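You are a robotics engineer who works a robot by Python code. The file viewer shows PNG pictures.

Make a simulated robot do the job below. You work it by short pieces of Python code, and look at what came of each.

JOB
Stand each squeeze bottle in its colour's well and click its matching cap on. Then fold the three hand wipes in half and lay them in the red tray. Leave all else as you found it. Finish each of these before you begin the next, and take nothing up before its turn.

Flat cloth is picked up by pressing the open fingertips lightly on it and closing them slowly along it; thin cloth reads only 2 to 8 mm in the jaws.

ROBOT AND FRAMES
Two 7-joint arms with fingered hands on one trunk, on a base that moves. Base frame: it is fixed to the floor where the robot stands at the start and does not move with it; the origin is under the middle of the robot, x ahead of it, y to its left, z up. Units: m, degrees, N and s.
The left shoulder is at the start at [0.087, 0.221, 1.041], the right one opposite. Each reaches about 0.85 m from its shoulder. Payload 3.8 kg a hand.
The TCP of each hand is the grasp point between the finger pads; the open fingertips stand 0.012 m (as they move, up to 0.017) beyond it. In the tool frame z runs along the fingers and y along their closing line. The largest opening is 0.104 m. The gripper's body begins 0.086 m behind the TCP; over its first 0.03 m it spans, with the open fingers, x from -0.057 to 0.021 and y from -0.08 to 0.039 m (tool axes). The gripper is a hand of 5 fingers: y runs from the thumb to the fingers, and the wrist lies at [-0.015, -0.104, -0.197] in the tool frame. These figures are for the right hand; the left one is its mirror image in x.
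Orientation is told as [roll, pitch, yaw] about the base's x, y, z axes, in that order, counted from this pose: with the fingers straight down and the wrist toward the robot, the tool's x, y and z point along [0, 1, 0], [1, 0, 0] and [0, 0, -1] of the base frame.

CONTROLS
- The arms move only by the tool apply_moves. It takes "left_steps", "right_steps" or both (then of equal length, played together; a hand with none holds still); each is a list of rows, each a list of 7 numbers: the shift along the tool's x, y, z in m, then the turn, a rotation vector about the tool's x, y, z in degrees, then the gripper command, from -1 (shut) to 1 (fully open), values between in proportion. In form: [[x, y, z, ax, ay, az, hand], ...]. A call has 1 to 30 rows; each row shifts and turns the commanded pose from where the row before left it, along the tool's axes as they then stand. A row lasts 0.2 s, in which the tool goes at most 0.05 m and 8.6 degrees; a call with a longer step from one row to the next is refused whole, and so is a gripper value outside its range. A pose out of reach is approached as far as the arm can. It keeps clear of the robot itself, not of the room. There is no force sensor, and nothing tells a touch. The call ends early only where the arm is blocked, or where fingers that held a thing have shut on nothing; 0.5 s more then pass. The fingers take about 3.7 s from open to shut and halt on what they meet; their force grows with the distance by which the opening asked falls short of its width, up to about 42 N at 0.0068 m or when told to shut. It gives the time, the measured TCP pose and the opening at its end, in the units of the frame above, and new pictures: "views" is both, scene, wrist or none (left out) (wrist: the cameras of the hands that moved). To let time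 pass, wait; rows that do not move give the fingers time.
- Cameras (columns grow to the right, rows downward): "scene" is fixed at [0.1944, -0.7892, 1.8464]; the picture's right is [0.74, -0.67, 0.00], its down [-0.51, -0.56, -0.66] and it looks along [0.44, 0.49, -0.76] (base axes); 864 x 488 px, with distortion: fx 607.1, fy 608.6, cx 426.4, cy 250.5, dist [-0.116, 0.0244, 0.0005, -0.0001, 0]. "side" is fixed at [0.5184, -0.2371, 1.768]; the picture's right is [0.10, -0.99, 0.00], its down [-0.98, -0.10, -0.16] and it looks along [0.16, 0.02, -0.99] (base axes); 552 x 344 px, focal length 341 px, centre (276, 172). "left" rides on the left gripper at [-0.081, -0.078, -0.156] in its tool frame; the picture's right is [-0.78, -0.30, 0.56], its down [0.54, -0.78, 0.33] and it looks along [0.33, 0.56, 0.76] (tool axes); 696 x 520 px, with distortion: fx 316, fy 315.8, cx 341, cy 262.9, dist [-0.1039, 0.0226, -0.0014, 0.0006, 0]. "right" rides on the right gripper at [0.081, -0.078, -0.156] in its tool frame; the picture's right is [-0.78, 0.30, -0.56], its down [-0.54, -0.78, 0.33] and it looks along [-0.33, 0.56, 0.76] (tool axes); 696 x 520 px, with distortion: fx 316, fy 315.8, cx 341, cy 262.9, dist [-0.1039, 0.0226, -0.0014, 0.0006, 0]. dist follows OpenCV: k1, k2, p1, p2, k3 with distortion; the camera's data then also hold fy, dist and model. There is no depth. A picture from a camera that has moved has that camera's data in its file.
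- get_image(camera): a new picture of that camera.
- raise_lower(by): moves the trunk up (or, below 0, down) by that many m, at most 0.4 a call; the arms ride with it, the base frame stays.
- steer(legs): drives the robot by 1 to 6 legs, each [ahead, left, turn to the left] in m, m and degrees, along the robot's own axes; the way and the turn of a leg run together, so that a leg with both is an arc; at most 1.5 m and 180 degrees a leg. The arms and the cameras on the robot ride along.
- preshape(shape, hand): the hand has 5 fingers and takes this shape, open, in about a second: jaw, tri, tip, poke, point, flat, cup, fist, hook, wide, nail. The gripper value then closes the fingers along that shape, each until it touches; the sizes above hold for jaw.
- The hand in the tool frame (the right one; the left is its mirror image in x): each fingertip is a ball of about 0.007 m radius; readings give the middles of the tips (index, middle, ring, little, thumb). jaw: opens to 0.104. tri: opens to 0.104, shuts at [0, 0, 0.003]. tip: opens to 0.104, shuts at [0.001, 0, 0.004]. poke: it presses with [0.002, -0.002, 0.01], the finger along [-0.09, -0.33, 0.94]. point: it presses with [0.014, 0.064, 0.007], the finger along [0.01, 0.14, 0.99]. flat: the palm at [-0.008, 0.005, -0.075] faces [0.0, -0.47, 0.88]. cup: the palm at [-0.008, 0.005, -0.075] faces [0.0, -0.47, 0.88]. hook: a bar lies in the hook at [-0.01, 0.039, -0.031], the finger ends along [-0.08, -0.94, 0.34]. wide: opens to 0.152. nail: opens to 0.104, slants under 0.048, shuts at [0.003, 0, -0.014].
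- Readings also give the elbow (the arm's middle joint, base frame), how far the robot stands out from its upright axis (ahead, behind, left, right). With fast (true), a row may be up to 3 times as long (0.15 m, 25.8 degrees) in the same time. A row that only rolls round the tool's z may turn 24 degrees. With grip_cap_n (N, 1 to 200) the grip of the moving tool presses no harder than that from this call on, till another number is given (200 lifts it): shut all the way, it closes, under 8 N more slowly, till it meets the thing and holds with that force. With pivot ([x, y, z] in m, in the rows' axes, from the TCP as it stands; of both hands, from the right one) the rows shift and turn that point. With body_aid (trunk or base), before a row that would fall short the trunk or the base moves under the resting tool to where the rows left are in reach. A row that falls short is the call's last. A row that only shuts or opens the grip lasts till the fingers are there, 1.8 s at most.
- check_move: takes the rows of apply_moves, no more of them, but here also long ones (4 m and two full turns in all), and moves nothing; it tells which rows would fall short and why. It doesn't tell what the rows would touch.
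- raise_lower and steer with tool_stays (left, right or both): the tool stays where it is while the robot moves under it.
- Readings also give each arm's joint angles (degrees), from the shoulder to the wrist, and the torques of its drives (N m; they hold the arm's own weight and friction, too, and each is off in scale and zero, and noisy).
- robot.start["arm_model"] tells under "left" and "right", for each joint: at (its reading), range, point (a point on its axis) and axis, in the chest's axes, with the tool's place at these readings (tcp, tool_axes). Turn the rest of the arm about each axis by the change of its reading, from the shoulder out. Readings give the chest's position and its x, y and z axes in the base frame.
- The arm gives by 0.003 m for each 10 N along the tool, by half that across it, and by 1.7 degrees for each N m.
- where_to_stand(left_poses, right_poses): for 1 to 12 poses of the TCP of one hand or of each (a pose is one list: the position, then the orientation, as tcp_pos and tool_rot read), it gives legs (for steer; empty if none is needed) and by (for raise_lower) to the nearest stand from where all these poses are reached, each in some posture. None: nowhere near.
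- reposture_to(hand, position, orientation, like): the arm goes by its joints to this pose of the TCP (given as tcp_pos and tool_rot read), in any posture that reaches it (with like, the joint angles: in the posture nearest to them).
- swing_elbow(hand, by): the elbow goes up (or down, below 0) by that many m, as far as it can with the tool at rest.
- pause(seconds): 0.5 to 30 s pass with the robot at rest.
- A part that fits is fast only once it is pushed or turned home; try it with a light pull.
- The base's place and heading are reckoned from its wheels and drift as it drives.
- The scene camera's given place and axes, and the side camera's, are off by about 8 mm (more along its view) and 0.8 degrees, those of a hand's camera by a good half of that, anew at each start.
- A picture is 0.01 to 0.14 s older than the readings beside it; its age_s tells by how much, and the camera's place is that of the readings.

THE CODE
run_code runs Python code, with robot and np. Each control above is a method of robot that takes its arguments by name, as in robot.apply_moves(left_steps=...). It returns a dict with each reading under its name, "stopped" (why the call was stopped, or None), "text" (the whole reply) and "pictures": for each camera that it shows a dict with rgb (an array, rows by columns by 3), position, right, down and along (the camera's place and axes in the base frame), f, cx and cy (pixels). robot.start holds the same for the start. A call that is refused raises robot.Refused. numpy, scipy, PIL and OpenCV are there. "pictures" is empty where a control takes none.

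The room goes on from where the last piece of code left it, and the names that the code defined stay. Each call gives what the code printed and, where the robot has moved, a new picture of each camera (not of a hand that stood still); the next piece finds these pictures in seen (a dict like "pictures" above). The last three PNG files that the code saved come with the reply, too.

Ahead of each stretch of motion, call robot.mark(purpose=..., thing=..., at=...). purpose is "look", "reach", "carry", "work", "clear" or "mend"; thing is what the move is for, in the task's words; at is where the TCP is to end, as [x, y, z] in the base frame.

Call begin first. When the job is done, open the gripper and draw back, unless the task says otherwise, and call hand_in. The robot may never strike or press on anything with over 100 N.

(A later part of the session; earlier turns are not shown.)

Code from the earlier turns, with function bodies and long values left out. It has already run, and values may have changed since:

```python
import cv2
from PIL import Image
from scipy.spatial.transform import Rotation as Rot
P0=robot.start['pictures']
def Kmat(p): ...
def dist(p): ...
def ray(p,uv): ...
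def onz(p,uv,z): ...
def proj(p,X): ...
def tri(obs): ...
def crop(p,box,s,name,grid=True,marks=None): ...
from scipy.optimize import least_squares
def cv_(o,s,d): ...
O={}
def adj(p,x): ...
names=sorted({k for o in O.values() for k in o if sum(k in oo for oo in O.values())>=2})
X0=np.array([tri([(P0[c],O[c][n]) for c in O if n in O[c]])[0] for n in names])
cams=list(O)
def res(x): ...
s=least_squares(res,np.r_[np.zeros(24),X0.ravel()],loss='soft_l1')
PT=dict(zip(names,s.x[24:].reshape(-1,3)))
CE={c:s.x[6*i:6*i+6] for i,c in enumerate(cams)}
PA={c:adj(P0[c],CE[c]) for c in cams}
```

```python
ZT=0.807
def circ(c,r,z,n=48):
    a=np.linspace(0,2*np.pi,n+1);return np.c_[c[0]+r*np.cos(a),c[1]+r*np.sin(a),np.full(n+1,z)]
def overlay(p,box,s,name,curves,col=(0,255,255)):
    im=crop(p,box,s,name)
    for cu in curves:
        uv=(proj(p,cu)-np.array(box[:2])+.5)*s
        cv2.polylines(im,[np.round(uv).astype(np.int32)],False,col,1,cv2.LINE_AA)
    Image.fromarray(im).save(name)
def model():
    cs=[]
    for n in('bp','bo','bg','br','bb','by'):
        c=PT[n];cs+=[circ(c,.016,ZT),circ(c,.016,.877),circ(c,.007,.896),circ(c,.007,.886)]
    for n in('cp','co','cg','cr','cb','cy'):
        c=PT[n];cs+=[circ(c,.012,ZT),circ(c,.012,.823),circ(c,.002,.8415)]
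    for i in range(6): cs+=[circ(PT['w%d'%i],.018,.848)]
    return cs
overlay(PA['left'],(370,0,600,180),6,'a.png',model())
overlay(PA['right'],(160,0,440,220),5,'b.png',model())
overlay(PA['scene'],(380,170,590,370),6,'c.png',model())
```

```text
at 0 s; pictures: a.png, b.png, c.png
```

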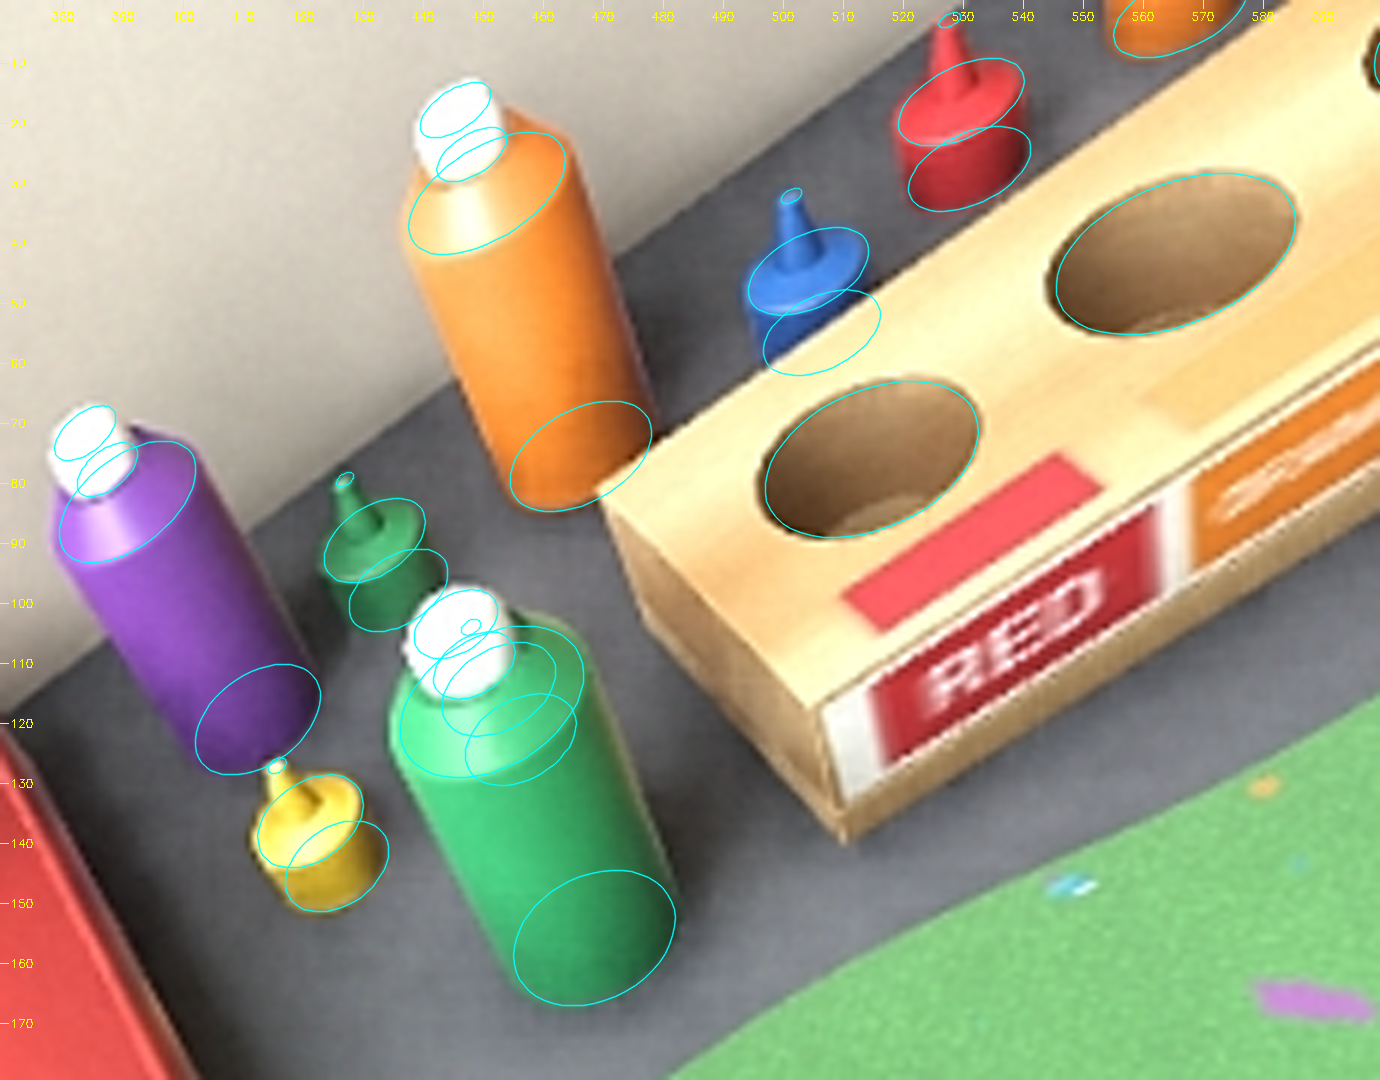

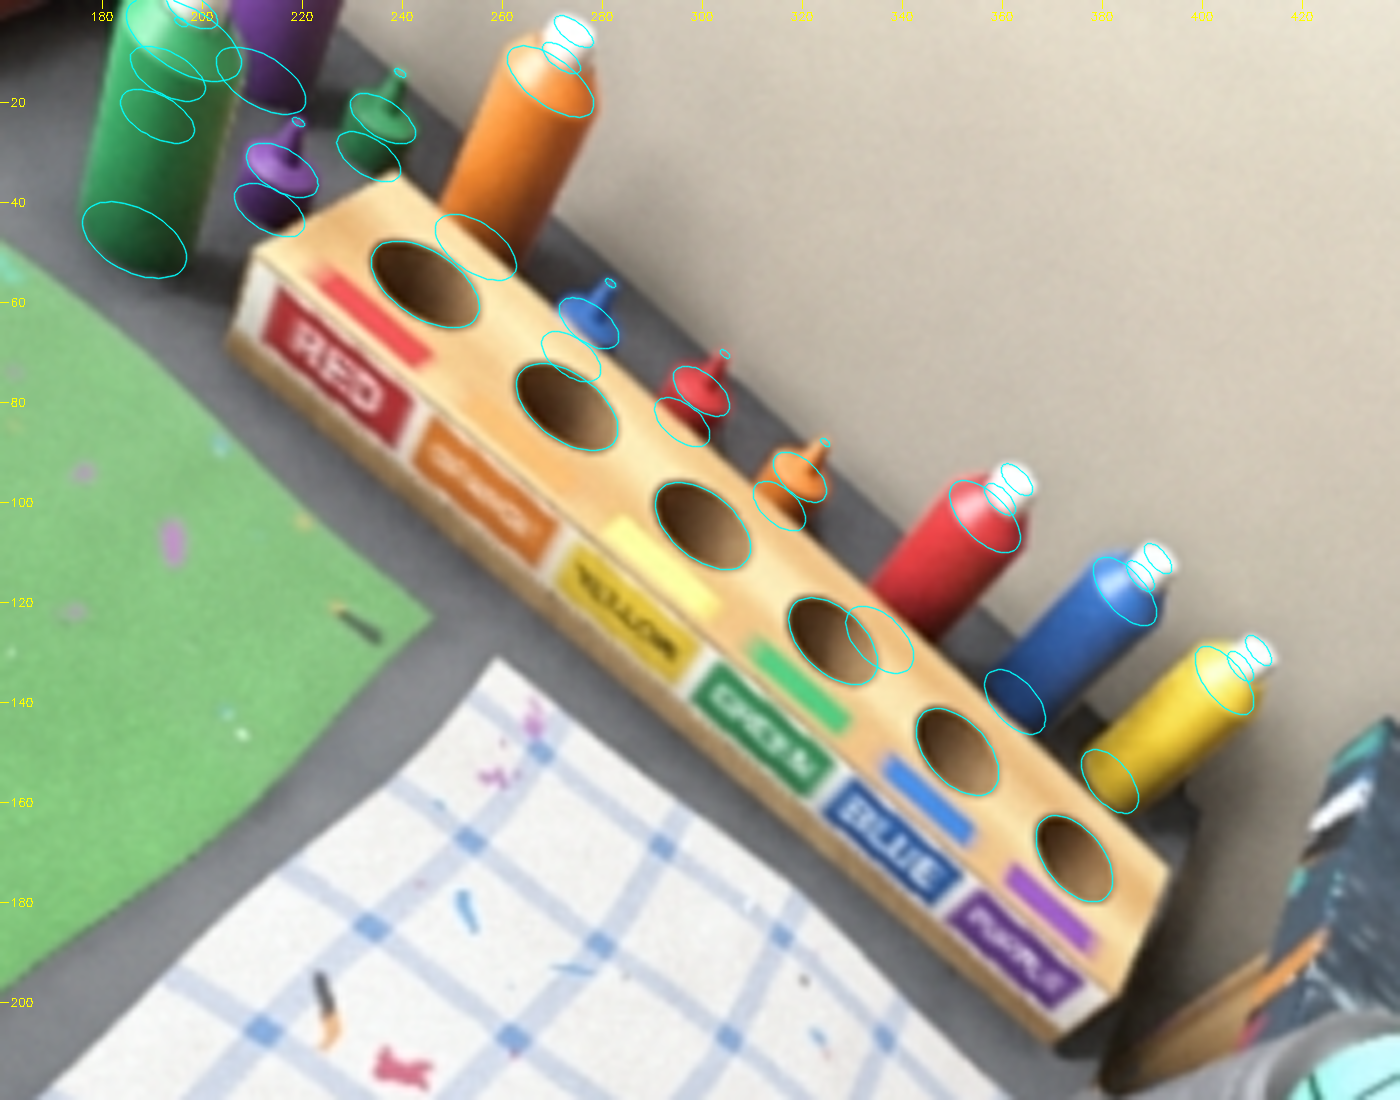

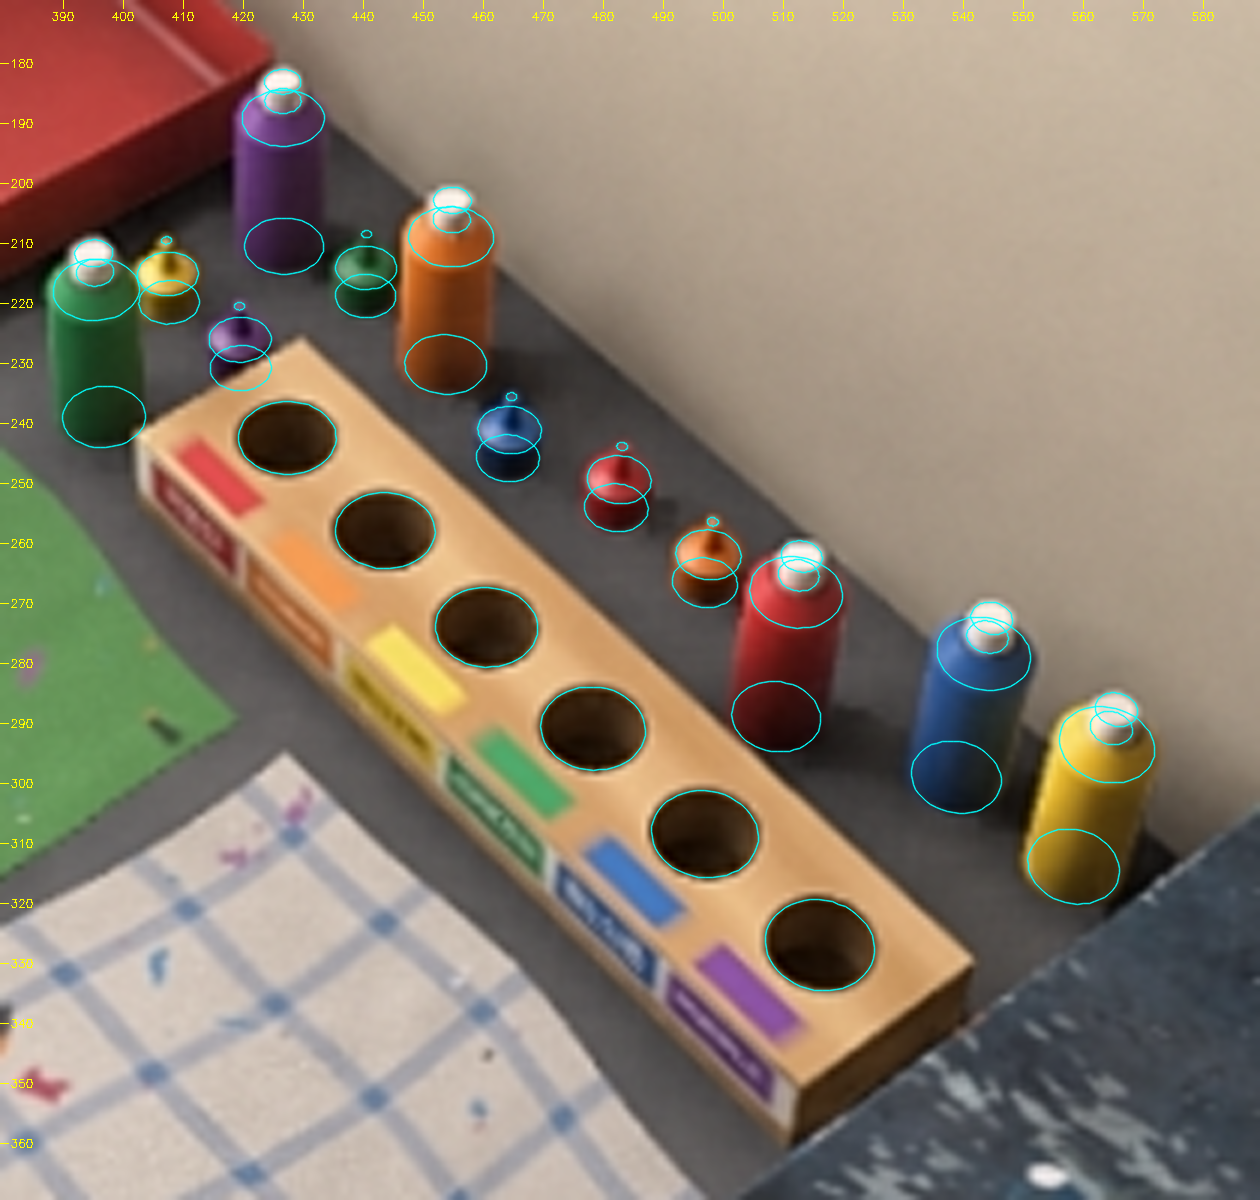

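```python
print('back edge left',onz(PA['left'],[(372,117),(411,87.5),(440,65),(480,36),(526,1)],ZT))
print('back edge side',onz(PA['side'],[(190,72),(270,85),(362.5,98.5)],ZT))
print('back edge scene',onz(PA['scene'],[(436,191),(480,228),(530,270),(573,310)],ZT))
print('hi table corner',tri([(PA['scene'],(598,298.5)),(PA['side'],(377,89.5)),(PA['right'],(437,143))]))
zt=tri([(PA['scene'],(598,298.5)),(PA['side'],(377,89.5)),(PA['right'],(437,143))])[0][2]
print('hi table edge',onz(PA['side'],[(365,170),(353,270),(348,330)],zt), onz(PA['scene'],[(500,370),(400,443),(345,486)],zt))
print('hi table back',onz(PA['side'],[(450,99),(540,113)],zt), onz(PA['scene'],[(660,352),(800,468)],zt))
for nm,a,b in(('tray bl',(360,123.5),(91,57.5)),('tray br',(425,178.5),(190,72)),('tray fr',(364,211),(178,134)),('tray fl',(302.5,151),(75,115))):
    print(nm,tri([(PA['scene'],a),(PA['side'],b)]))
print('sill corner',tri([(PA['scene'],(349,84)),(PA['side'],(69,48)),(PA['left'],(166,180))]))
print('base front',onz(PA['side'],[(210,288),(150,297),(272,300)],0.25),tri([(PA['side'],(265,300)),(PA['right'],(97,457))]))
print('shelf front',onz(PA['side'],[(140,229),(240,245),(342,262)],ZT))
crop(P0['side'],(0,0,552,344),2,'a.png')
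crop(P0['scene'],(0,0,500,488),2,'b.png')
```

```text
back edge left [[ 0.947   0.0351  0.807 ]
 [ 0.9425 -0.0371  0.807 ]
 [ 0.941  -0.0883  0.807 ]
 [ 0.936  -0.1533  0.807 ]
 [ 0.9337 -0.2249  0.807 ]]
back edge side [[ 0.949   0.0532  0.807 ]
 [ 0.9315 -0.1893  0.807 ]
 [ 0.9162 -0.4666  0.807 ]]
back edge scene [[ 0.9461  0.0268  0.807 ]
 [ 0.9378 -0.1362  0.807 ]
 [ 0.93   -0.301   0.807 ]
 [ 0.9163 -0.4355  0.807 ]]
hi table corner (array([ 0.9064, -0.4833,  0.9028]), [array([-0.5,  0.2]), array([ 0.7, -0.2]), array([-0.4, -0.4])])
hi table edge [[ 0.6834 -0.4611  0.9028]
 [ 0.4308 -0.4449  0.9028]
 [ 0.2904 -0.4412  0.9028]] [[ 0.6517 -0.4645  0.9028]
 [ 0.432  -0.4503  0.9028]
 [ 0.3211 -0.4479  0.9028]]
hi table back [[ 0.8979 -0.6777  0.9028]
 [ 0.8821 -0.9177  0.9028]] [[ 0.8956 -0.6378  0.9028]
 [ 0.8824 -0.9309  0.9028]]
tray bl (array([0.9475, 0.3333, 0.8438]), [array([ 0.4, -0.1]), array([-0.2,  0.3])])
tray br (array([0.9253, 0.0401, 0.8536]), [array([ 1.1, -0.4]), array([-0.5,  0.9])])
tray fr (array([0.7413, 0.0461, 0.8599]), [array([ 0.6, -0.1]), array([-0.3,  0.4])])
tray fl (array([0.7748, 0.3564, 0.8301]), [array([ 1. , -0.1]), array([-0.6,  0.7])])
sill corner (array([0.904 , 0.3027, 0.9909]), [array([0.1, 4.2]), array([-0.8, -1.9]), array([-5.1, -1. ])])
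base front [[ 0.234   0.0059  0.25  ]
 [ 0.1737  0.2551  0.25  ]
 [ 0.21   -0.2627  0.25  ]] (array([ 0.1425, -0.2545, -0.0048]), [array([4.3, 3.1]), array([-5.2, -7.5])])
shelf front [[ 0.4757  0.1288  0.807 ]
 [ 0.4587 -0.1523  0.807 ]
 [ 0.4397 -0.4362  0.807 ]]
at 0 s; pictures: a.png, b.png
```

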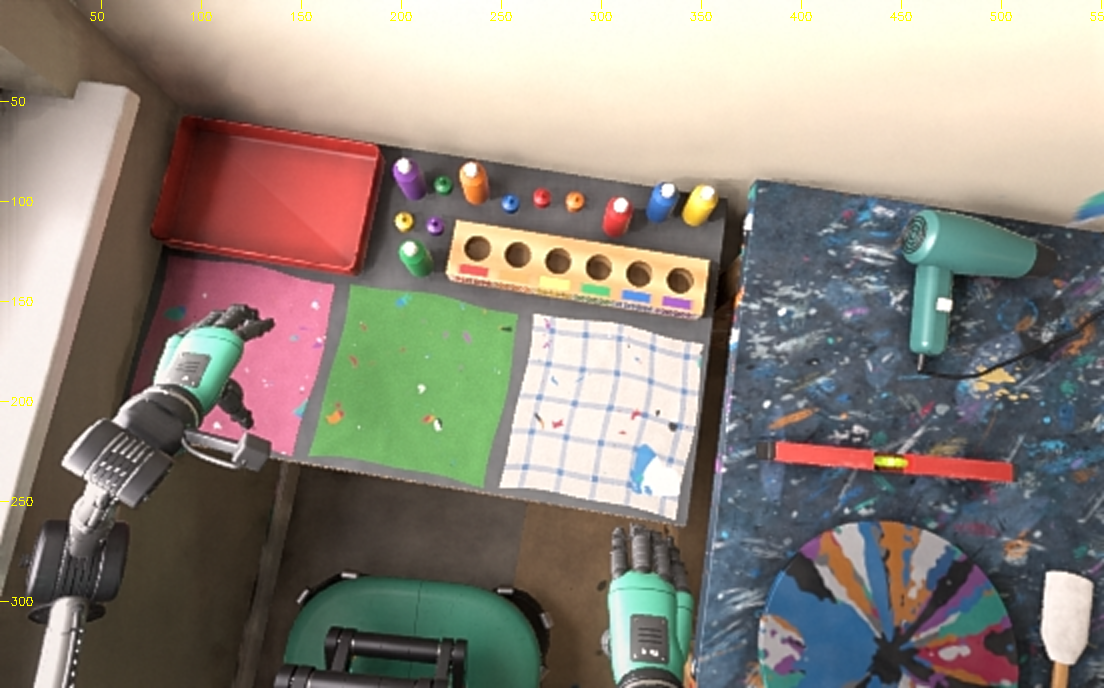

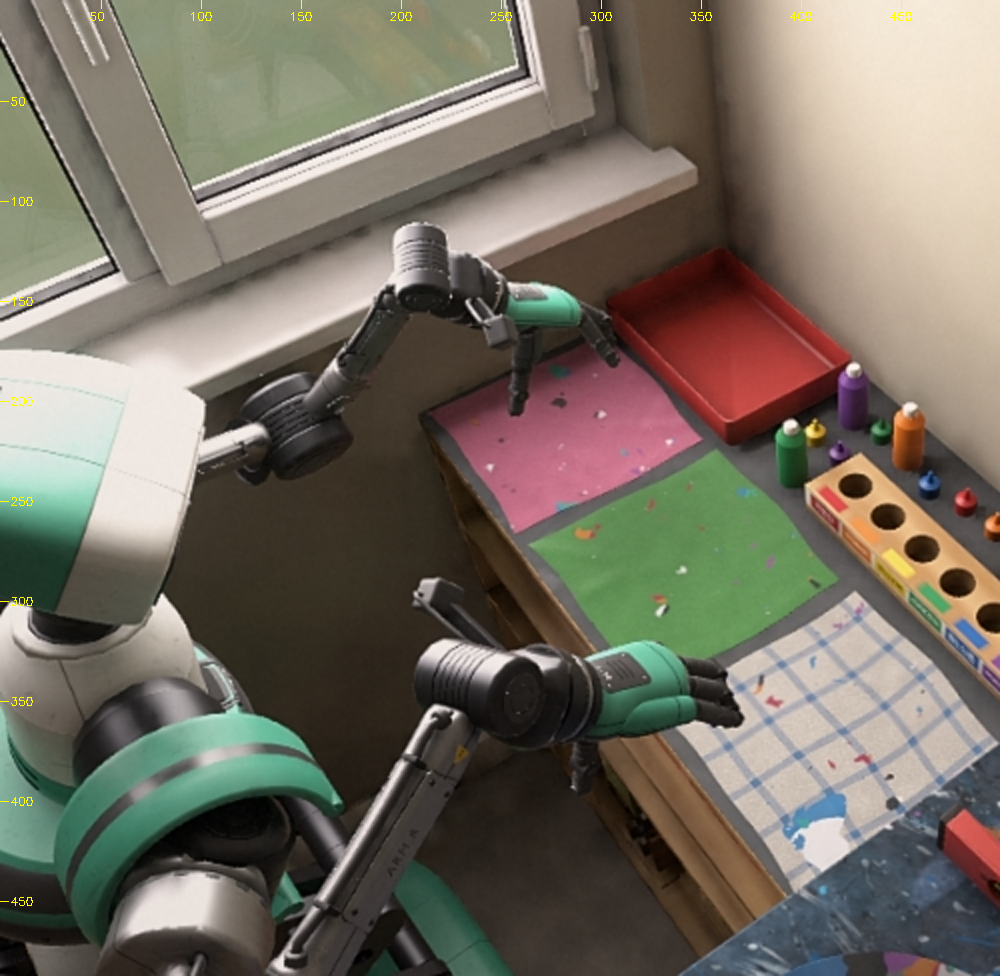

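```python
R0=np.array([[0,1,0],[1,0,0],[0,0,-1.]]).T
def Rof(rpy): return Rot.from_euler('xyz',rpy,degrees=True).as_matrix()@R0
def rpyof(R): return Rot.from_matrix(R@R0.T).as_euler('xyz',degrees=True)
AM=robot.start['arm_model']
def fk(h,q,st):
    m=AM[h];R=np.eye(3);t=np.zeros(3);pts=[];axs=[]
    for i in range(7):
        a=np.array(m['axis'][i]);a=a/np.linalg.norm(a);p=np.array(m['point'][i])
        pts.append(R@p+t);axs.append(R@a)
        Ri=Rot.from_rotvec(a*np.radians(q[i]-m['at'][i])).as_matrix()
        t=R@(p-Ri@p)+t;R=R@Ri
    C=np.array(st['chest axes']).T;c=np.array(st['chest position'])
    return C@(R@np.array(m['tcp'])+t)+c, C@R@np.array(m['tool_axes']).T, np.array(pts)@C.T+c, np.array(axs)@C.T
S=robot.start
for h in('left','right'):
    p,R,pts,ax=fk(h,S[h+'_joint angles'],S);print(h,p,rpyof(R));print(pts); print((pts-p)@R)
    print('cam check',Rof(S[h+'_tool_rot']).T@(P0[h]['position']-S[h+'_tcp_pos']))
poses=[[0.8857,-0.4208,0.87,0,0,-60],[0.8835,-0.0087,0.87,0,0,0],[0.887,-0.1,0.87,0,0,0],[0.772,-0.4,0.93,0,0,0],[0.88,-0.2,0.82,0,0,0],[0.887,-0.1,0.97,0,0,0]]
print(robot.where_to_stand(right_poses=poses))
print(robot.where_to_stand(right_poses=poses[1:]))
print(onz(PA['right'],[(180,455),(250,372),(215,445)],0.0),onz(PA['right'],[(180,455)],0.1))
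print(onz(PA['right'],[(80,450),(60,415),(20,392),(60,510)],0.25),onz(PA['right'],[(100,455)],0.1))
```

```text
left [0.5892 0.1041 0.9766] [ 0.4521  0.6056 -0.0089]
[[0.0868 0.1521 1.0414]
 [0.0868 0.2211 1.0414]
 [0.161  0.2471 1.0027]
 [0.3498 0.2932 0.9325]
 [0.4126 0.2406 1.0045]
 [0.4869 0.1175 1.175 ]
 [0.5195 0.1179 1.1307]]
[[ 0.0485 -0.503  -0.0591]
 [ 0.1175 -0.503  -0.0586]
 [ 0.1432 -0.4285 -0.0204]
 [ 0.1888 -0.239   0.048 ]
 [ 0.1368 -0.1769 -0.025 ]
 [ 0.015  -0.1044 -0.1972]
 [ 0.0151 -0.0713 -0.1533]]
cam check [-0.0807 -0.0767 -0.1558]
right [ 0.3898 -0.3415  1.0282] [ 0.244  -0.0638 -0.4924]
[[ 0.0868 -0.1521  1.0414]
 [ 0.0868 -0.2211  1.0414]
 [ 0.0484 -0.2938  1.0717]
 [-0.0167 -0.4698  1.1579]
 [ 0.0847 -0.4486  1.1919]
 [ 0.285  -0.3564  1.2253]
 [ 0.3181 -0.3565  1.1814]]
[[ 0.1869 -0.3046 -0.0127]
 [ 0.1179 -0.3039 -0.013 ]
 [ 0.045  -0.3417 -0.0437]
 [-0.1312 -0.4052 -0.1307]
 [-0.109  -0.3039 -0.1644]
 [-0.0149 -0.1044 -0.1972]
 [-0.0149 -0.0714 -0.1533]]
cam check [ 0.0814 -0.0769 -0.1543]
{'stopped': None, 'text': 'legs: [[0.15, -0.075, 0.0], [0.0, 0.0, 30.0]]\nby: 0.0', 'legs': [[0.15, -0.075, 0.0], [0.0, 0.0, 30.0]], 'by': 0.0, 'pictures': {}}
{'stopped': None, 'text': 'legs: [[0.15, 0.075, 0.0], [0.0, 0.0, 15.0]]\nby: 0.0', 'legs': [[0.15, 0.075, 0.0], [0.0, 0.0, 15.0]], 'by': 0.0, 'pictures': {}}
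[[ 0.2079 -0.4893  0.    ]
 [ 0.5327 -0.5877  0.    ]
 [ 0.2696 -0.58    0.    ]] [[ 0.2163 -0.4689  0.1   ]]
[[ 0.1695 -0.2322  0.25  ]
 [ 0.2174 -0.1571  0.25  ]
 [ 0.2297 -0.0643  0.25  ]
 [ 0.0612 -0.2627  0.25  ]] [[ 0.1518 -0.2785  0.1   ]]
at 0 s; pictures: scene, side
```

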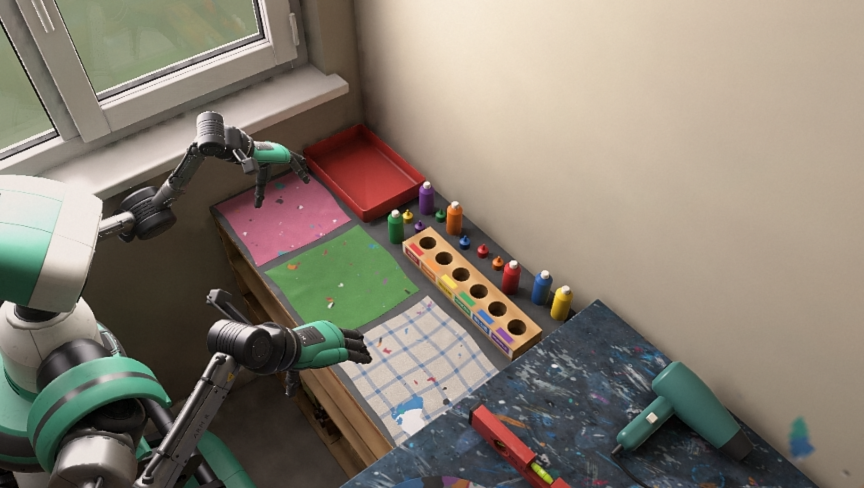

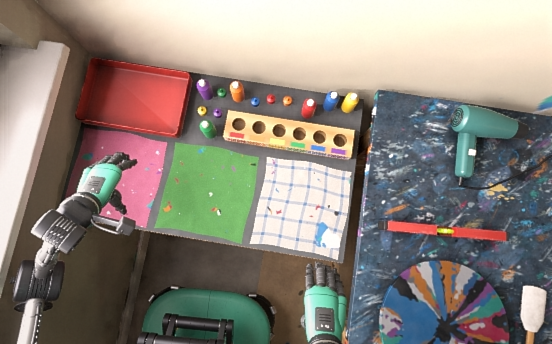

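```python
crop(P0['left'],(0,150,330,520),3,'a.png')
crop(P0['right'],(160,170,620,520),3,'b.png')
crop(P0['scene'],(180,50,400,230),5,'c.png')
def rel_row(p0,Ra,p1,Rb,g):
    return list(Ra.T@(np.array(p1)-p0))+list(Rot.from_matrix(Ra.T@Rb).as_rotvec(degrees=True))+[g]
pr=np.array(S['right_tcp_pos']);Rr=Rof(S['right_tool_rot'])
for tgt in([0.80,-0.2,0.87],[0.83,-0.2,0.87],[0.88,-0.2,0.87]):
    print(robot.check_move(right_steps=[rel_row(pr,Rr,tgt,Rof([0,0,0]),1)])['text'])
```

```text
every row is in reach
right fingertips at the last pose, as now bent (base frame): [[0.859, -0.195, 0.865], [0.86, -0.212, 0.864], [0.86, -0.229, 0.868], [0.858, -0.244, 0.887], [0.742, -0.201, 0.866]]
right hand would fall short: row 1 (row 1: the arm is stretched; short by 0.019 m and 0.0 degrees; the last pose is in reach with the trunk moved by -0.05 m; with body_aid the robot looks for a place from which the rows are in reach)
right fingertips at the last pose, as now bent (base frame): [[0.889, -0.195, 0.865], [0.89, -0.212, 0.864], [0.89, -0.229, 0.868], [0.888, -0.244, 0.887], [0.772, -0.201, 0.866]]
right hand would fall short: row 1 (row 1: the arm is stretched; short by 0.074 m and 0.0 degrees; no clear posture reaches the last pose from here; it does with the base 0.2 m ahead and 0.0 to the left; with body_aid the robot looks for a place from which the rows are in reach)
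right fingertips at the last pose, as now bent (base frame): [[0.939, -0.195, 0.865], [0.94, -0.212, 0.864], [0.94, -0.229, 0.868], [0.938, -0.244, 0.887], [0.822, -0.201, 0.866]]
at 0 s; pictures: scene, side, a.png, b.png, c.png
```

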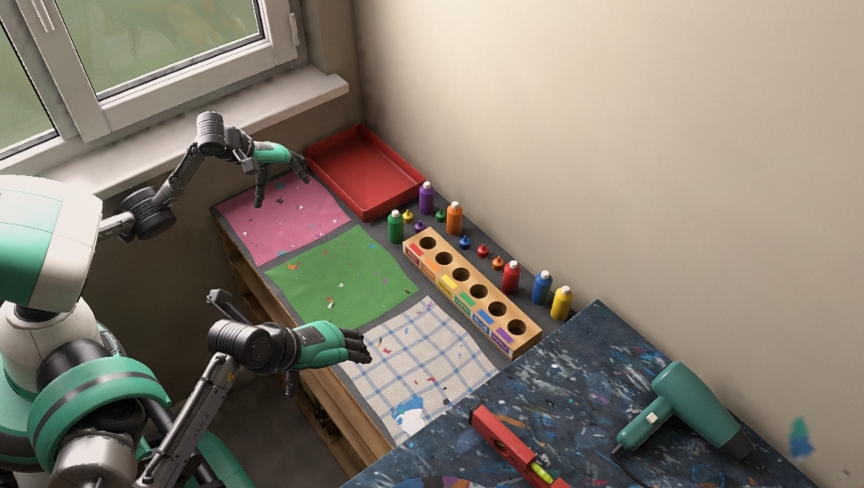

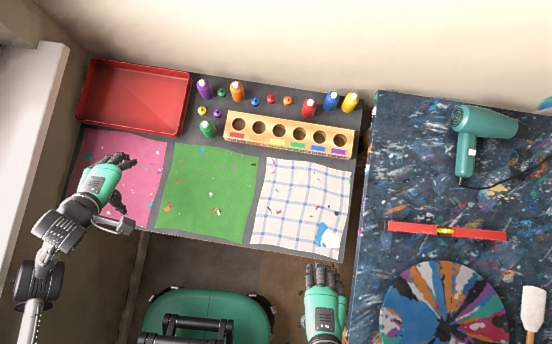

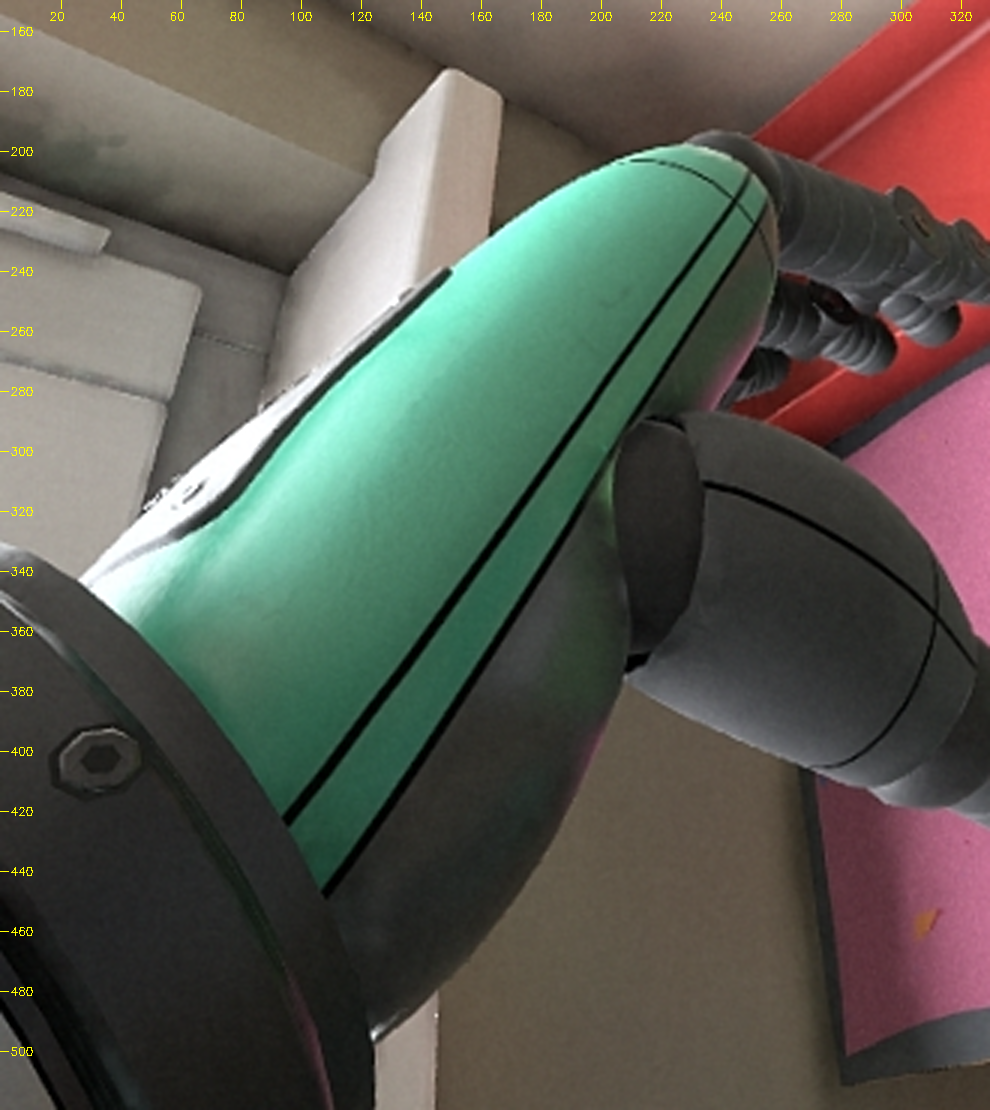

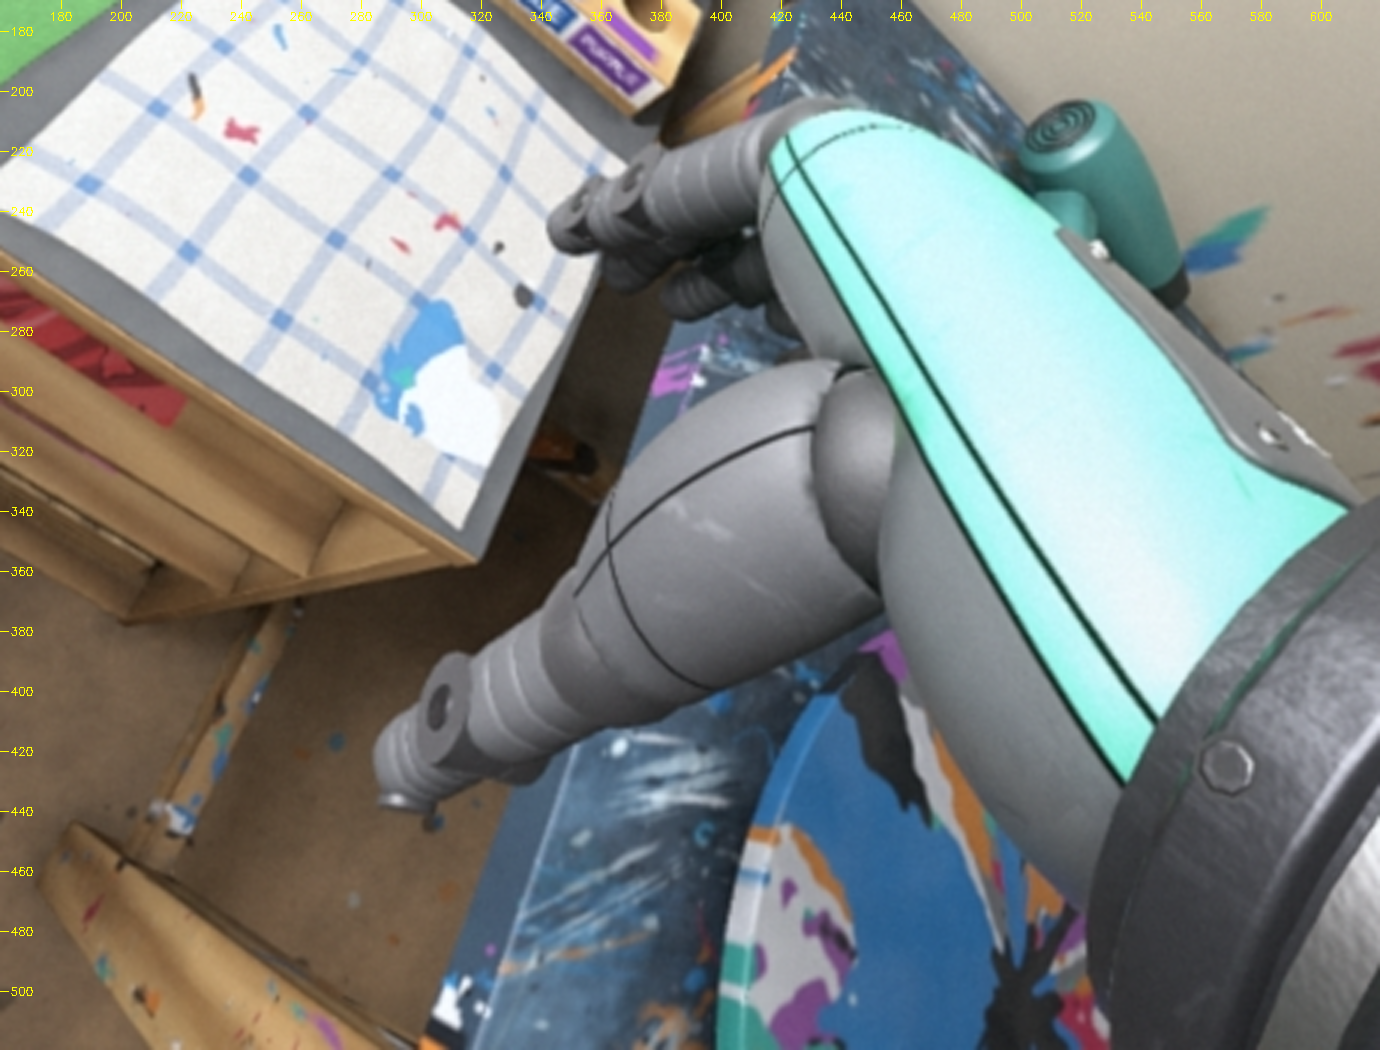

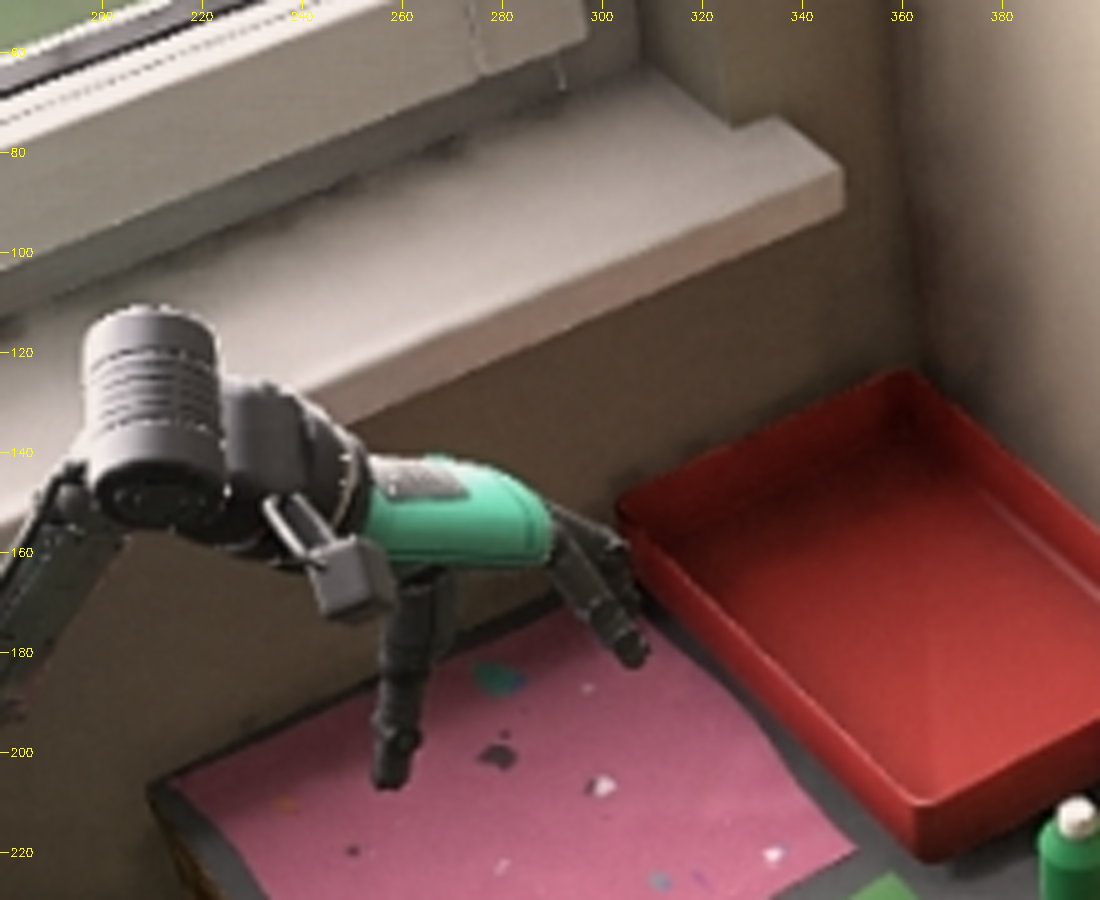

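```python
print('sill top',tri([(PA['scene'],(347.5,83.5)),(PA['left'],(151,173)),(PA['side'],(62,42))]))
print('sill bot',tri([(PA['scene'],(348,91.5)),(PA['left'],(167,183)),(PA['side'],(69,48))]))
print('sill/wall',tri([(PA['scene'],(335.5,73)),(PA['left'],(126,199))]))
zs=tri([(PA['scene'],(347.5,83.5)),(PA['left'],(151,173))])[0][2]
print(onz(PA['scene'],[(240,127),(95,197)],zs))
print('shelf foot',onz(PA['right'],[(201,377)],0.0),'shelf fl',tri([(PA['scene'],(208.5,207)),(PA['left'],(281,511))]))
print('leg',onz(PA['right'],[(186,443),(172,462)],0.0))
# fingertips seen by the hand cameras
for h in('left','right'):
    R=Rof(S[h+'_tool_rot']);T=np.array(S[h+'_fingertips'])@R.T+S[h+'_tcp_pos']
    print(h,proj(P0[h],T).round(1).tolist(),proj(PA['scene'],T).round(1).tolist(),proj(PA['side'],T).round(1).tolist())
def stand(x,y,hd,dz=0):
    Rz=Rot.from_euler('z',hd,degrees=True).as_matrix()
    c=np.array(S['chest position'])-[-0.0034,-0.0016,0]
    return {'chest position':Rz@c+[x,y,dz],'chest axes':np.array(S['chest axes'])@Rz.T}
def ik(h,p,R,st,q0,ez=None,w=0.002):
    lo,hi=np.array(AM[h]['range']).T
    q0=np.clip(q0,lo+.5,hi-.5)
    def f(q):
        pp,RR,pts,_=fk(h,q,st)
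        r=np.r_[(pp-p)*1000,Rot.from_matrix(R.T@RR).as_rotvec(degrees=True)*3,(q-q0)*w]
        if ez is not None: r=np.r_[r,(pts[3,2]-ez)*20]
        return r
    s=least_squares(f,q0,bounds=(lo,hi))
    pp,RR,pts,_=fk(h,s.x,st)
    return s.x,np.linalg.norm(s.fun[:6]),pts
def ori(yaw,tilt=0,pitch=0):
    return Rof([0,0,yaw])@Rot.from_euler('y',tilt,degrees=True).as_matrix()@Rot.from_euler('x',pitch,degrees=True).as_matrix()
print(ori(-90,20)[:,2])
test={'green':([.77,-.032,.867],ori(-4)),'purple':([.8835,-.009,.867],ori(-30)),'purple up':([.86,-.03,.985],ori(-20)),'orange':([.887,-.1,.867],ori(-45,10)),'yellow':([.886,-.421,.867],ori(-58,25)),
 'w5':([.772,-.4,.87],ori(-4)),'w0':([.79,-.115,.9],ori(-4)),'cg':([.889,-.0515,.82],ori(-48)),'co':([.8825,-.245,.82],ori(-50))}
for sd in((.15,0,0),(.15,0,15),(.15,0.03,15),(.14,0.0,25)):
    st=stand(*sd);print(sd)
    for n,(p,R) in test.items():
        q,e,pts=ik('right',np.array(p),R,st,np.array([60,40,-30,60,60,-50,20.]),ez=1.05)
        print('  ',n,q.round(0),round(e,1),'elbow',pts[3].round(3),'d',np.linalg.norm(pts[5]-pts[1]).round(3))
```

```text
sill top (array([0.9045, 0.3054, 1.0055]), [array([ 0.5, -0.9]), array([-1.2,  1.7]), array([1.5, 0.6])])
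sill bot (array([0.9026, 0.3046, 0.9818]), [array([ 0.6, -0.3]), array([-0.8,  0.8]), array([0.5, 0.5])])
sill/wall (array([0.9051, 0.3609, 1.0083]), [array([-0.5, -0.4]), array([ 1. , -0.4])])
[[0.6133 0.3281 1.0079]
 [0.2667 0.3347 1.0079]]
shelf foot [[ 0.4464 -0.4363  0.    ]] shelf fl (array([0.4935, 0.3735, 0.7985]), [array([-0., -0.]), array([ 0.1, -0.1])])
leg [[ 0.2452 -0.4898  0.    ]
 [ 0.1825 -0.4763  0.    ]]
left [[327.8, 245.8], [309.5, 258.8], [289.3, 267.8], [256.5, 276.0], [381.1, 423.4]] [[306.8, 180.0], [302.5, 176.0], [298.5, 170.7], [291.6, 161.5], [258.1, 203.9]] [[133.1, 159.1], [125.9, 158.3], [118.4, 156.8], [107.6, 156.1], [122.1, 208.6]]
right [[355.7, 245.3], [374.6, 258.1], [394.9, 269.1], [428.8, 273.5], [304.3, 420.4]] [[351.1, 348.9], [359.1, 356.2], [365.1, 362.0], [370.0, 362.8], [291.8, 394.6]] [[311.1, 266.3], [319.7, 266.3], [327.9, 267.6], [337.0, 270.0], [309.1, 324.5]]
[ 0.342   0.     -0.9397]
(0.15, 0, 0)
   green [107.  28. -88.  95.  56. -81.  74.] 0.0 elbow [ 0.512 -0.331  1.05 ] d 0.462
   purple [107.  -2. -88.  42.  53. -83.  76.] 0.0 elbow [ 0.531 -0.177  1.05 ] d 0.6
   purple up [104.   3. -57.  56.  35. -98.  57.] 0.0 elbow [ 0.533 -0.211  1.05 ] d 0.576
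   orange [107.  17. -90.  62.  54. -84.  96.] 0.0 elbow [ 0.528 -0.275  1.05 ] d 0.562
   yellow [109.  57. -95.  73.  58. -59.  93.] 0.0 elbow [ 0.426 -0.447  1.049] d 0.534
   w5 [110.  74. -91.  94.  75. -60.  28.] 0.0 elbow [ 0.349 -0.492  1.049] d 0.467
   w0 [107.  39. -82.  96.  59. -80.  62.] 0.0 elbow [ 0.486 -0.38   1.05 ] d 0.458
   cg [ 109.   -8. -112.   29.   74.  -80.   89.] 0.0 elbow [ 0.525 -0.149  1.049] d 0.615
   co [ 108.   27. -100.   60.   59.  -81.   88.] 0.0 elbow [ 0.513 -0.326  1.05 ] d 0.566
(0.15, 0, 15)
   green [108.  53. -89. 111.  56. -84.  78.] 0.0 elbow [ 0.542 -0.345  1.05 ] d 0.4
   purple [107.  29. -89.  71.  54. -90.  86.] 0.0 elbow [ 0.584 -0.23   1.05 ] d 0.539
   purple up [ 105.   33.  -65.   79.   47. -103.   67.] 0.0 elbow [ 0.58  -0.253  1.05 ] d 0.516
   orange [108.  45. -90.  84.  53. -89. 102.] 0.0 elbow [ 0.562 -0.308  1.05 ] d 0.501
   yellow [ 118.   84. -104.   86.   57.  -60.   93.] 0.0 elbow [ 0.426 -0.451  1.047] d 0.495
   w5 [-66.  79.  87. 103.  75. -61.  25.] 0.0 elbow [ 0.346 -0.477  1.036] d 0.433
   w0 [107.  65. -83. 111.  60. -82.  65.] 0.0 elbow [ 0.504 -0.394  1.049] d 0.4
   cg [108.  28. -99.  65.  59. -91. 102.] 0.0 elbow [ 0.585 -0.224  1.05 ] d 0.554
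   co [ 110.   56. -100.   81.   56.  -85.   93.] 0.0 elbow [ 0.533 -0.359  1.049] d 0.511
(0.15, 0.03, 15)
   green [108.  58. -89. 114.  57. -82.  76.] 0.0 elbow [ 0.526 -0.338  1.05 ] d 0.39
   purple [107.  34. -89.  75.  54. -90.  86.] 0.0 elbow [ 0.579 -0.226  1.05 ] d 0.527
   purple up [ 105.   38.  -65.   82.   49. -102.   66.] 0.0 elbow [ 0.573 -0.248  1.05 ] d 0.507
   orange [108.  49. -90.  86.  53. -87. 100.] 0.0 elbow [ 0.552 -0.299  1.05 ] d 0.495
   yellow [ 119.   85. -105.   82.   59.  -57.   89.] 0.0 elbow [ 0.422 -0.423  1.047] d 0.507
   w5 [-66.  78.  87.  99.  78. -60.  19.] 0.0 elbow [ 0.342 -0.448  1.036] d 0.449
   w0 [108.  70. -83. 112.  62. -80.  62.] 0.0 elbow [ 0.486 -0.381  1.049] d 0.396
   cg [108.  33. -99.  69.  58. -91. 101.] 0.0 elbow [ 0.581 -0.22   1.05 ] d 0.544
   co [ 110.   59. -100.   81.   56.  -83.   90.] 0.0 elbow [ 0.523 -0.343  1.049] d 0.511
(0.14, 0.0, 25)
   green [109.  70. -90. 118.  56. -84.  78.] 0.0 elbow [ 0.543 -0.345  1.049] d 0.371
   purple [108.  46. -89.  81.  54. -92.  89.] 0.0 elbow [ 0.597 -0.239  1.05 ] d 0.509
   purple up [ 105.   50.  -65.   88.   50. -104.   69.] 0.0 elbow [ 0.591 -0.26   1.05 ] d 0.489
   orange [109.  62. -91.  92.  53. -89. 103.] 0.0 elbow [ 0.566 -0.312  1.049] d 0.475
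   yellow [-66.  81.  83.  88.  56. -60.  89.] 0.0 elbow [ 0.423 -0.433  1.035] d 0.488
   w5 [-66.  65.  89. 104.  77. -62.  19.] 0.0 elbow [ 0.343 -0.453  1.026] d 0.431
   w0 [109.  82. -84. 117.  61. -82.  64.] 0.0 elbow [ 0.498 -0.39   1.048] d 0.376
   cg [109.  45. -99.  76.  58. -93. 104.] 0.0 elbow [ 0.598 -0.236  1.05 ] d 0.525
   co [ 113.   73. -103.   87.   55.  -85.   93.] 0.0 elbow [ 0.532 -0.358  1.049] d 0.49
at 0 s; pictures: none, as the robot has not moved
```

```python
def ik_e(h,p,R,st,q0,ey):
    lo,hi=np.array(AM[h]['range']).T
    q0=np.clip(q0,lo+.5,hi-.5)
    def f(q):
        pp,RR,pts,_=fk(h,q,st)
        return np.r_[(pp-p)*1000,Rot.from_matrix(R.T@RR).as_rotvec(degrees=True)*3,(q-q0)*.001,(pts[3,1]-ey)*50]
    s=least_squares(f,q0,bounds=(lo,hi));pp,RR,pts,_=fk(h,s.x,st)
    return s.x,np.linalg.norm(s.fun[:6]),pts
qL0=np.array(S['left_joint angles'])
for p,rpy in(([.44,.17,.91],[0,-25,0]),([.43,.17,.92],[0,-30,0]),([.42,.18,.90],[0,-25,0]),([.45,.17,.92],[0,-25,0])):
    q,e,pts=ik_e('left',np.array(p),Rof(rpy),S,qL0,0.275)
    print(p,rpy,q.round(0),round(e,2),'elbow',pts[3].round(3),'wrist',pts[5].round(3))
    for t in(.25,.5,.75):
        pp,RR,pt,_=fk('left',qL0+(q-qL0)*t,S);print('    ',pp.round(3),rpyof(RR).round(0),pt[3].round(3))
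pl=np.array(S['left_tcp_pos']);Rl=Rof(S['left_tool_rot'])
print(robot.check_move(left_steps=[rel_row(pl,Rl,[.43,.17,.92],Rof([0,-30,0]),1)])['text'])
```

```text
[0.44, 0.17, 0.91] [0, -25, 0] [  43.   24.  -19.  144.   12. -115.   31.] 50.72 elbow [0.236 0.33  0.813] wrist [0.327 0.167 1.085]
     [0.567 0.116 0.954] [ 1. -3. -1.] [0.328 0.302 0.896]
     [0.54  0.13  0.936] [ 1. -6. -1.] [0.302 0.312 0.863]
     [0.508 0.146 0.923] [ 2. -9. -0.] [0.271 0.321 0.836]
[0.43, 0.17, 0.92] [0, -30, 0] [  54.   36.  -28.  144.   22. -115.   46.] 66.49 elbow [0.259 0.381 0.865] wrist [0.322 0.154 1.095]
     [0.567 0.123 0.962] [ 1. -3.  2.] [0.331 0.316 0.909]
     [0.54  0.138 0.948] [ 2. -7.  3.] [0.309 0.339 0.89 ]
     [0.508 0.15  0.937] [  3. -11.   3.] [0.285 0.36  0.875]
[0.42, 0.18, 0.9] [0, -25, 0] [  46.   34.  -20.  144.   25. -115.   40.] 65.85 elbow [0.237 0.377 0.842] wrist [0.329 0.176 1.087]
     [0.565 0.125 0.954] [ 0. -1.  1.] [0.327 0.315 0.902]
     [0.535 0.144 0.934] [ 0. -4.  1.] [0.3   0.336 0.876]
     [0.501 0.16  0.919] [ 1. -6.  1.] [0.269 0.357 0.856]
[0.45, 0.17, 0.92] [0, -25, 0] [  41.   16.  -15.  144.    6. -115.   22.] 43.11 elbow [0.235 0.295 0.799] wrist [0.327 0.171 1.09 ]
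     [0.567 0.109 0.957] [ 1. -3. -2.] [0.329 0.293 0.893]
     [0.541 0.122 0.942] [ 1. -7. -3.] [0.303 0.294 0.857]
     [0.512 0.14  0.932] [  1. -11.  -2.] [0.271 0.294 0.825]
left hand would fall short: row 1 (row 1: joint 4 at its end (1 is at the shoulder); short by 0.064 m and 11.0 degrees; the last pose is in reach with the trunk moved by 0.15 m; with body_aid the robot looks for a place from which the rows are in reach)
left fingertips at the last pose, as now bent (base frame): [[0.483, 0.163, 0.946], [0.484, 0.18, 0.945], [0.483, 0.197, 0.949], [0.471, 0.212, 0.964], [0.381, 0.169, 0.888]]
at 0 s; pictures: scene, side
```

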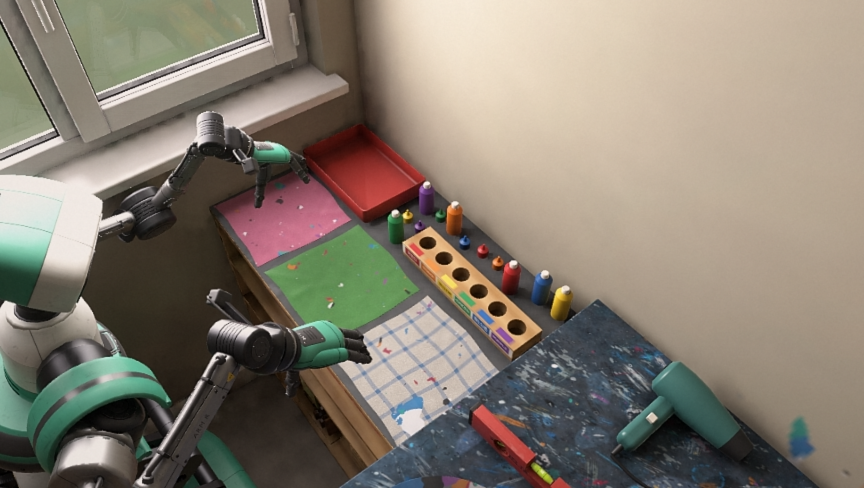

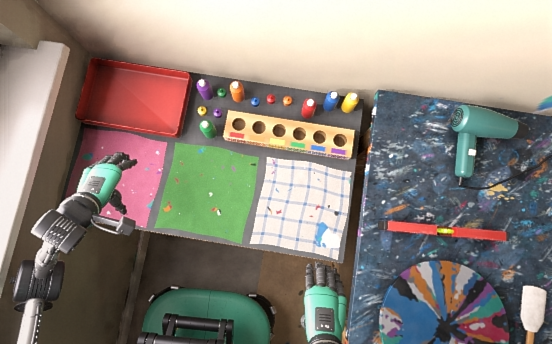

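```python
for p,rpy in(([.54,.21,.96],[0,-25,-20]),([.53,.21,.95],[0,-25,-20]),([.55,.21,.98],[0,-30,-20]),([.52,.20,.94],[0,-25,-15]),([.55,.22,.96],[0,-25,-10])):
    q,e,pts=ik_e('left',np.array(p),Rof(rpy),S,qL0,0.27)
    cam=np.array(p)+Rof(rpy)@[-.081,-.078,-.156]
    print(p,rpy,q.round(0),round(e,2),'elbow',pts[3].round(3),'wrist',pts[5].round(3),'cam',cam.round(3))
    for t in(.33,.66):
        pp,RR,pt,_=fk('left',qL0+(q-qL0)*t,S);print('    ',pp.round(3),rpyof(RR).round(0),pt[3].round(3))
```

```text
[0.54, 0.21, 0.96] [0, -25, -20] [  42.    9.   10.  133.   31. -100.   -8.] 0.0 elbow [0.24  0.27  0.796] wrist [0.378 0.285 1.095] cam [0.384 0.181 1.068]
     [0.574 0.109 0.976] [ -5.  -6. -13.] [0.325 0.285 0.882]
     [0.561 0.146 0.972] [ -5. -16. -19.] [0.288 0.278 0.836]
[0.53, 0.21, 0.95] [0, -25, -20] [ 39.   9.  11. 135.  31. -99.  -8.] 0.0 elbow [0.226 0.27  0.788] wrist [0.368 0.285 1.085] cam [0.374 0.181 1.058]
     [0.571 0.108 0.971] [ -5.  -6. -13.] [0.322 0.285 0.877]
     [0.555 0.145 0.964] [ -6. -16. -19.] [0.281 0.278 0.828]
[0.55, 0.21, 0.98] [0, -30, -20] [ 43.   9.  11. 133.  32. -96.  -8.] 0.0 elbow [0.244 0.27  0.798] wrist [0.378 0.289 1.099] cam [0.386 0.184 1.076]
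     [0.577 0.107 0.982] [ -5.  -8. -13.] [0.325 0.285 0.883]
     [0.568 0.143 0.985] [ -6. -19. -19.] [0.29  0.278 0.838]
[0.52, 0.2, 0.94] [0, -25, -15] [ 35.   9.   7. 140.  24. -97.  -3.] 0.0 elbow [0.208 0.27  0.779] wrist [0.352 0.261 1.075] cam [0.367 0.157 1.048]
     [0.57  0.104 0.964] [ -5.  -7. -11.] [0.318 0.285 0.872]
     [0.55  0.138 0.953] [ -5. -16. -16.] [0.27  0.278 0.819]
[0.55, 0.22, 0.96] [0, -25, -10] [ 42.   9.   6. 134.  20. -98.  -2.] 0.0 elbow [0.24  0.27  0.796] wrist [0.377 0.266 1.095] cam [0.401 0.164 1.068]
     [0.58  0.112 0.975] [-4. -7. -9.] [0.324 0.285 0.881]
     [0.57  0.152 0.971] [ -4. -17. -12.] [0.288 0.278 0.835]
at 0 s; pictures: none, as the robot has not moved
```

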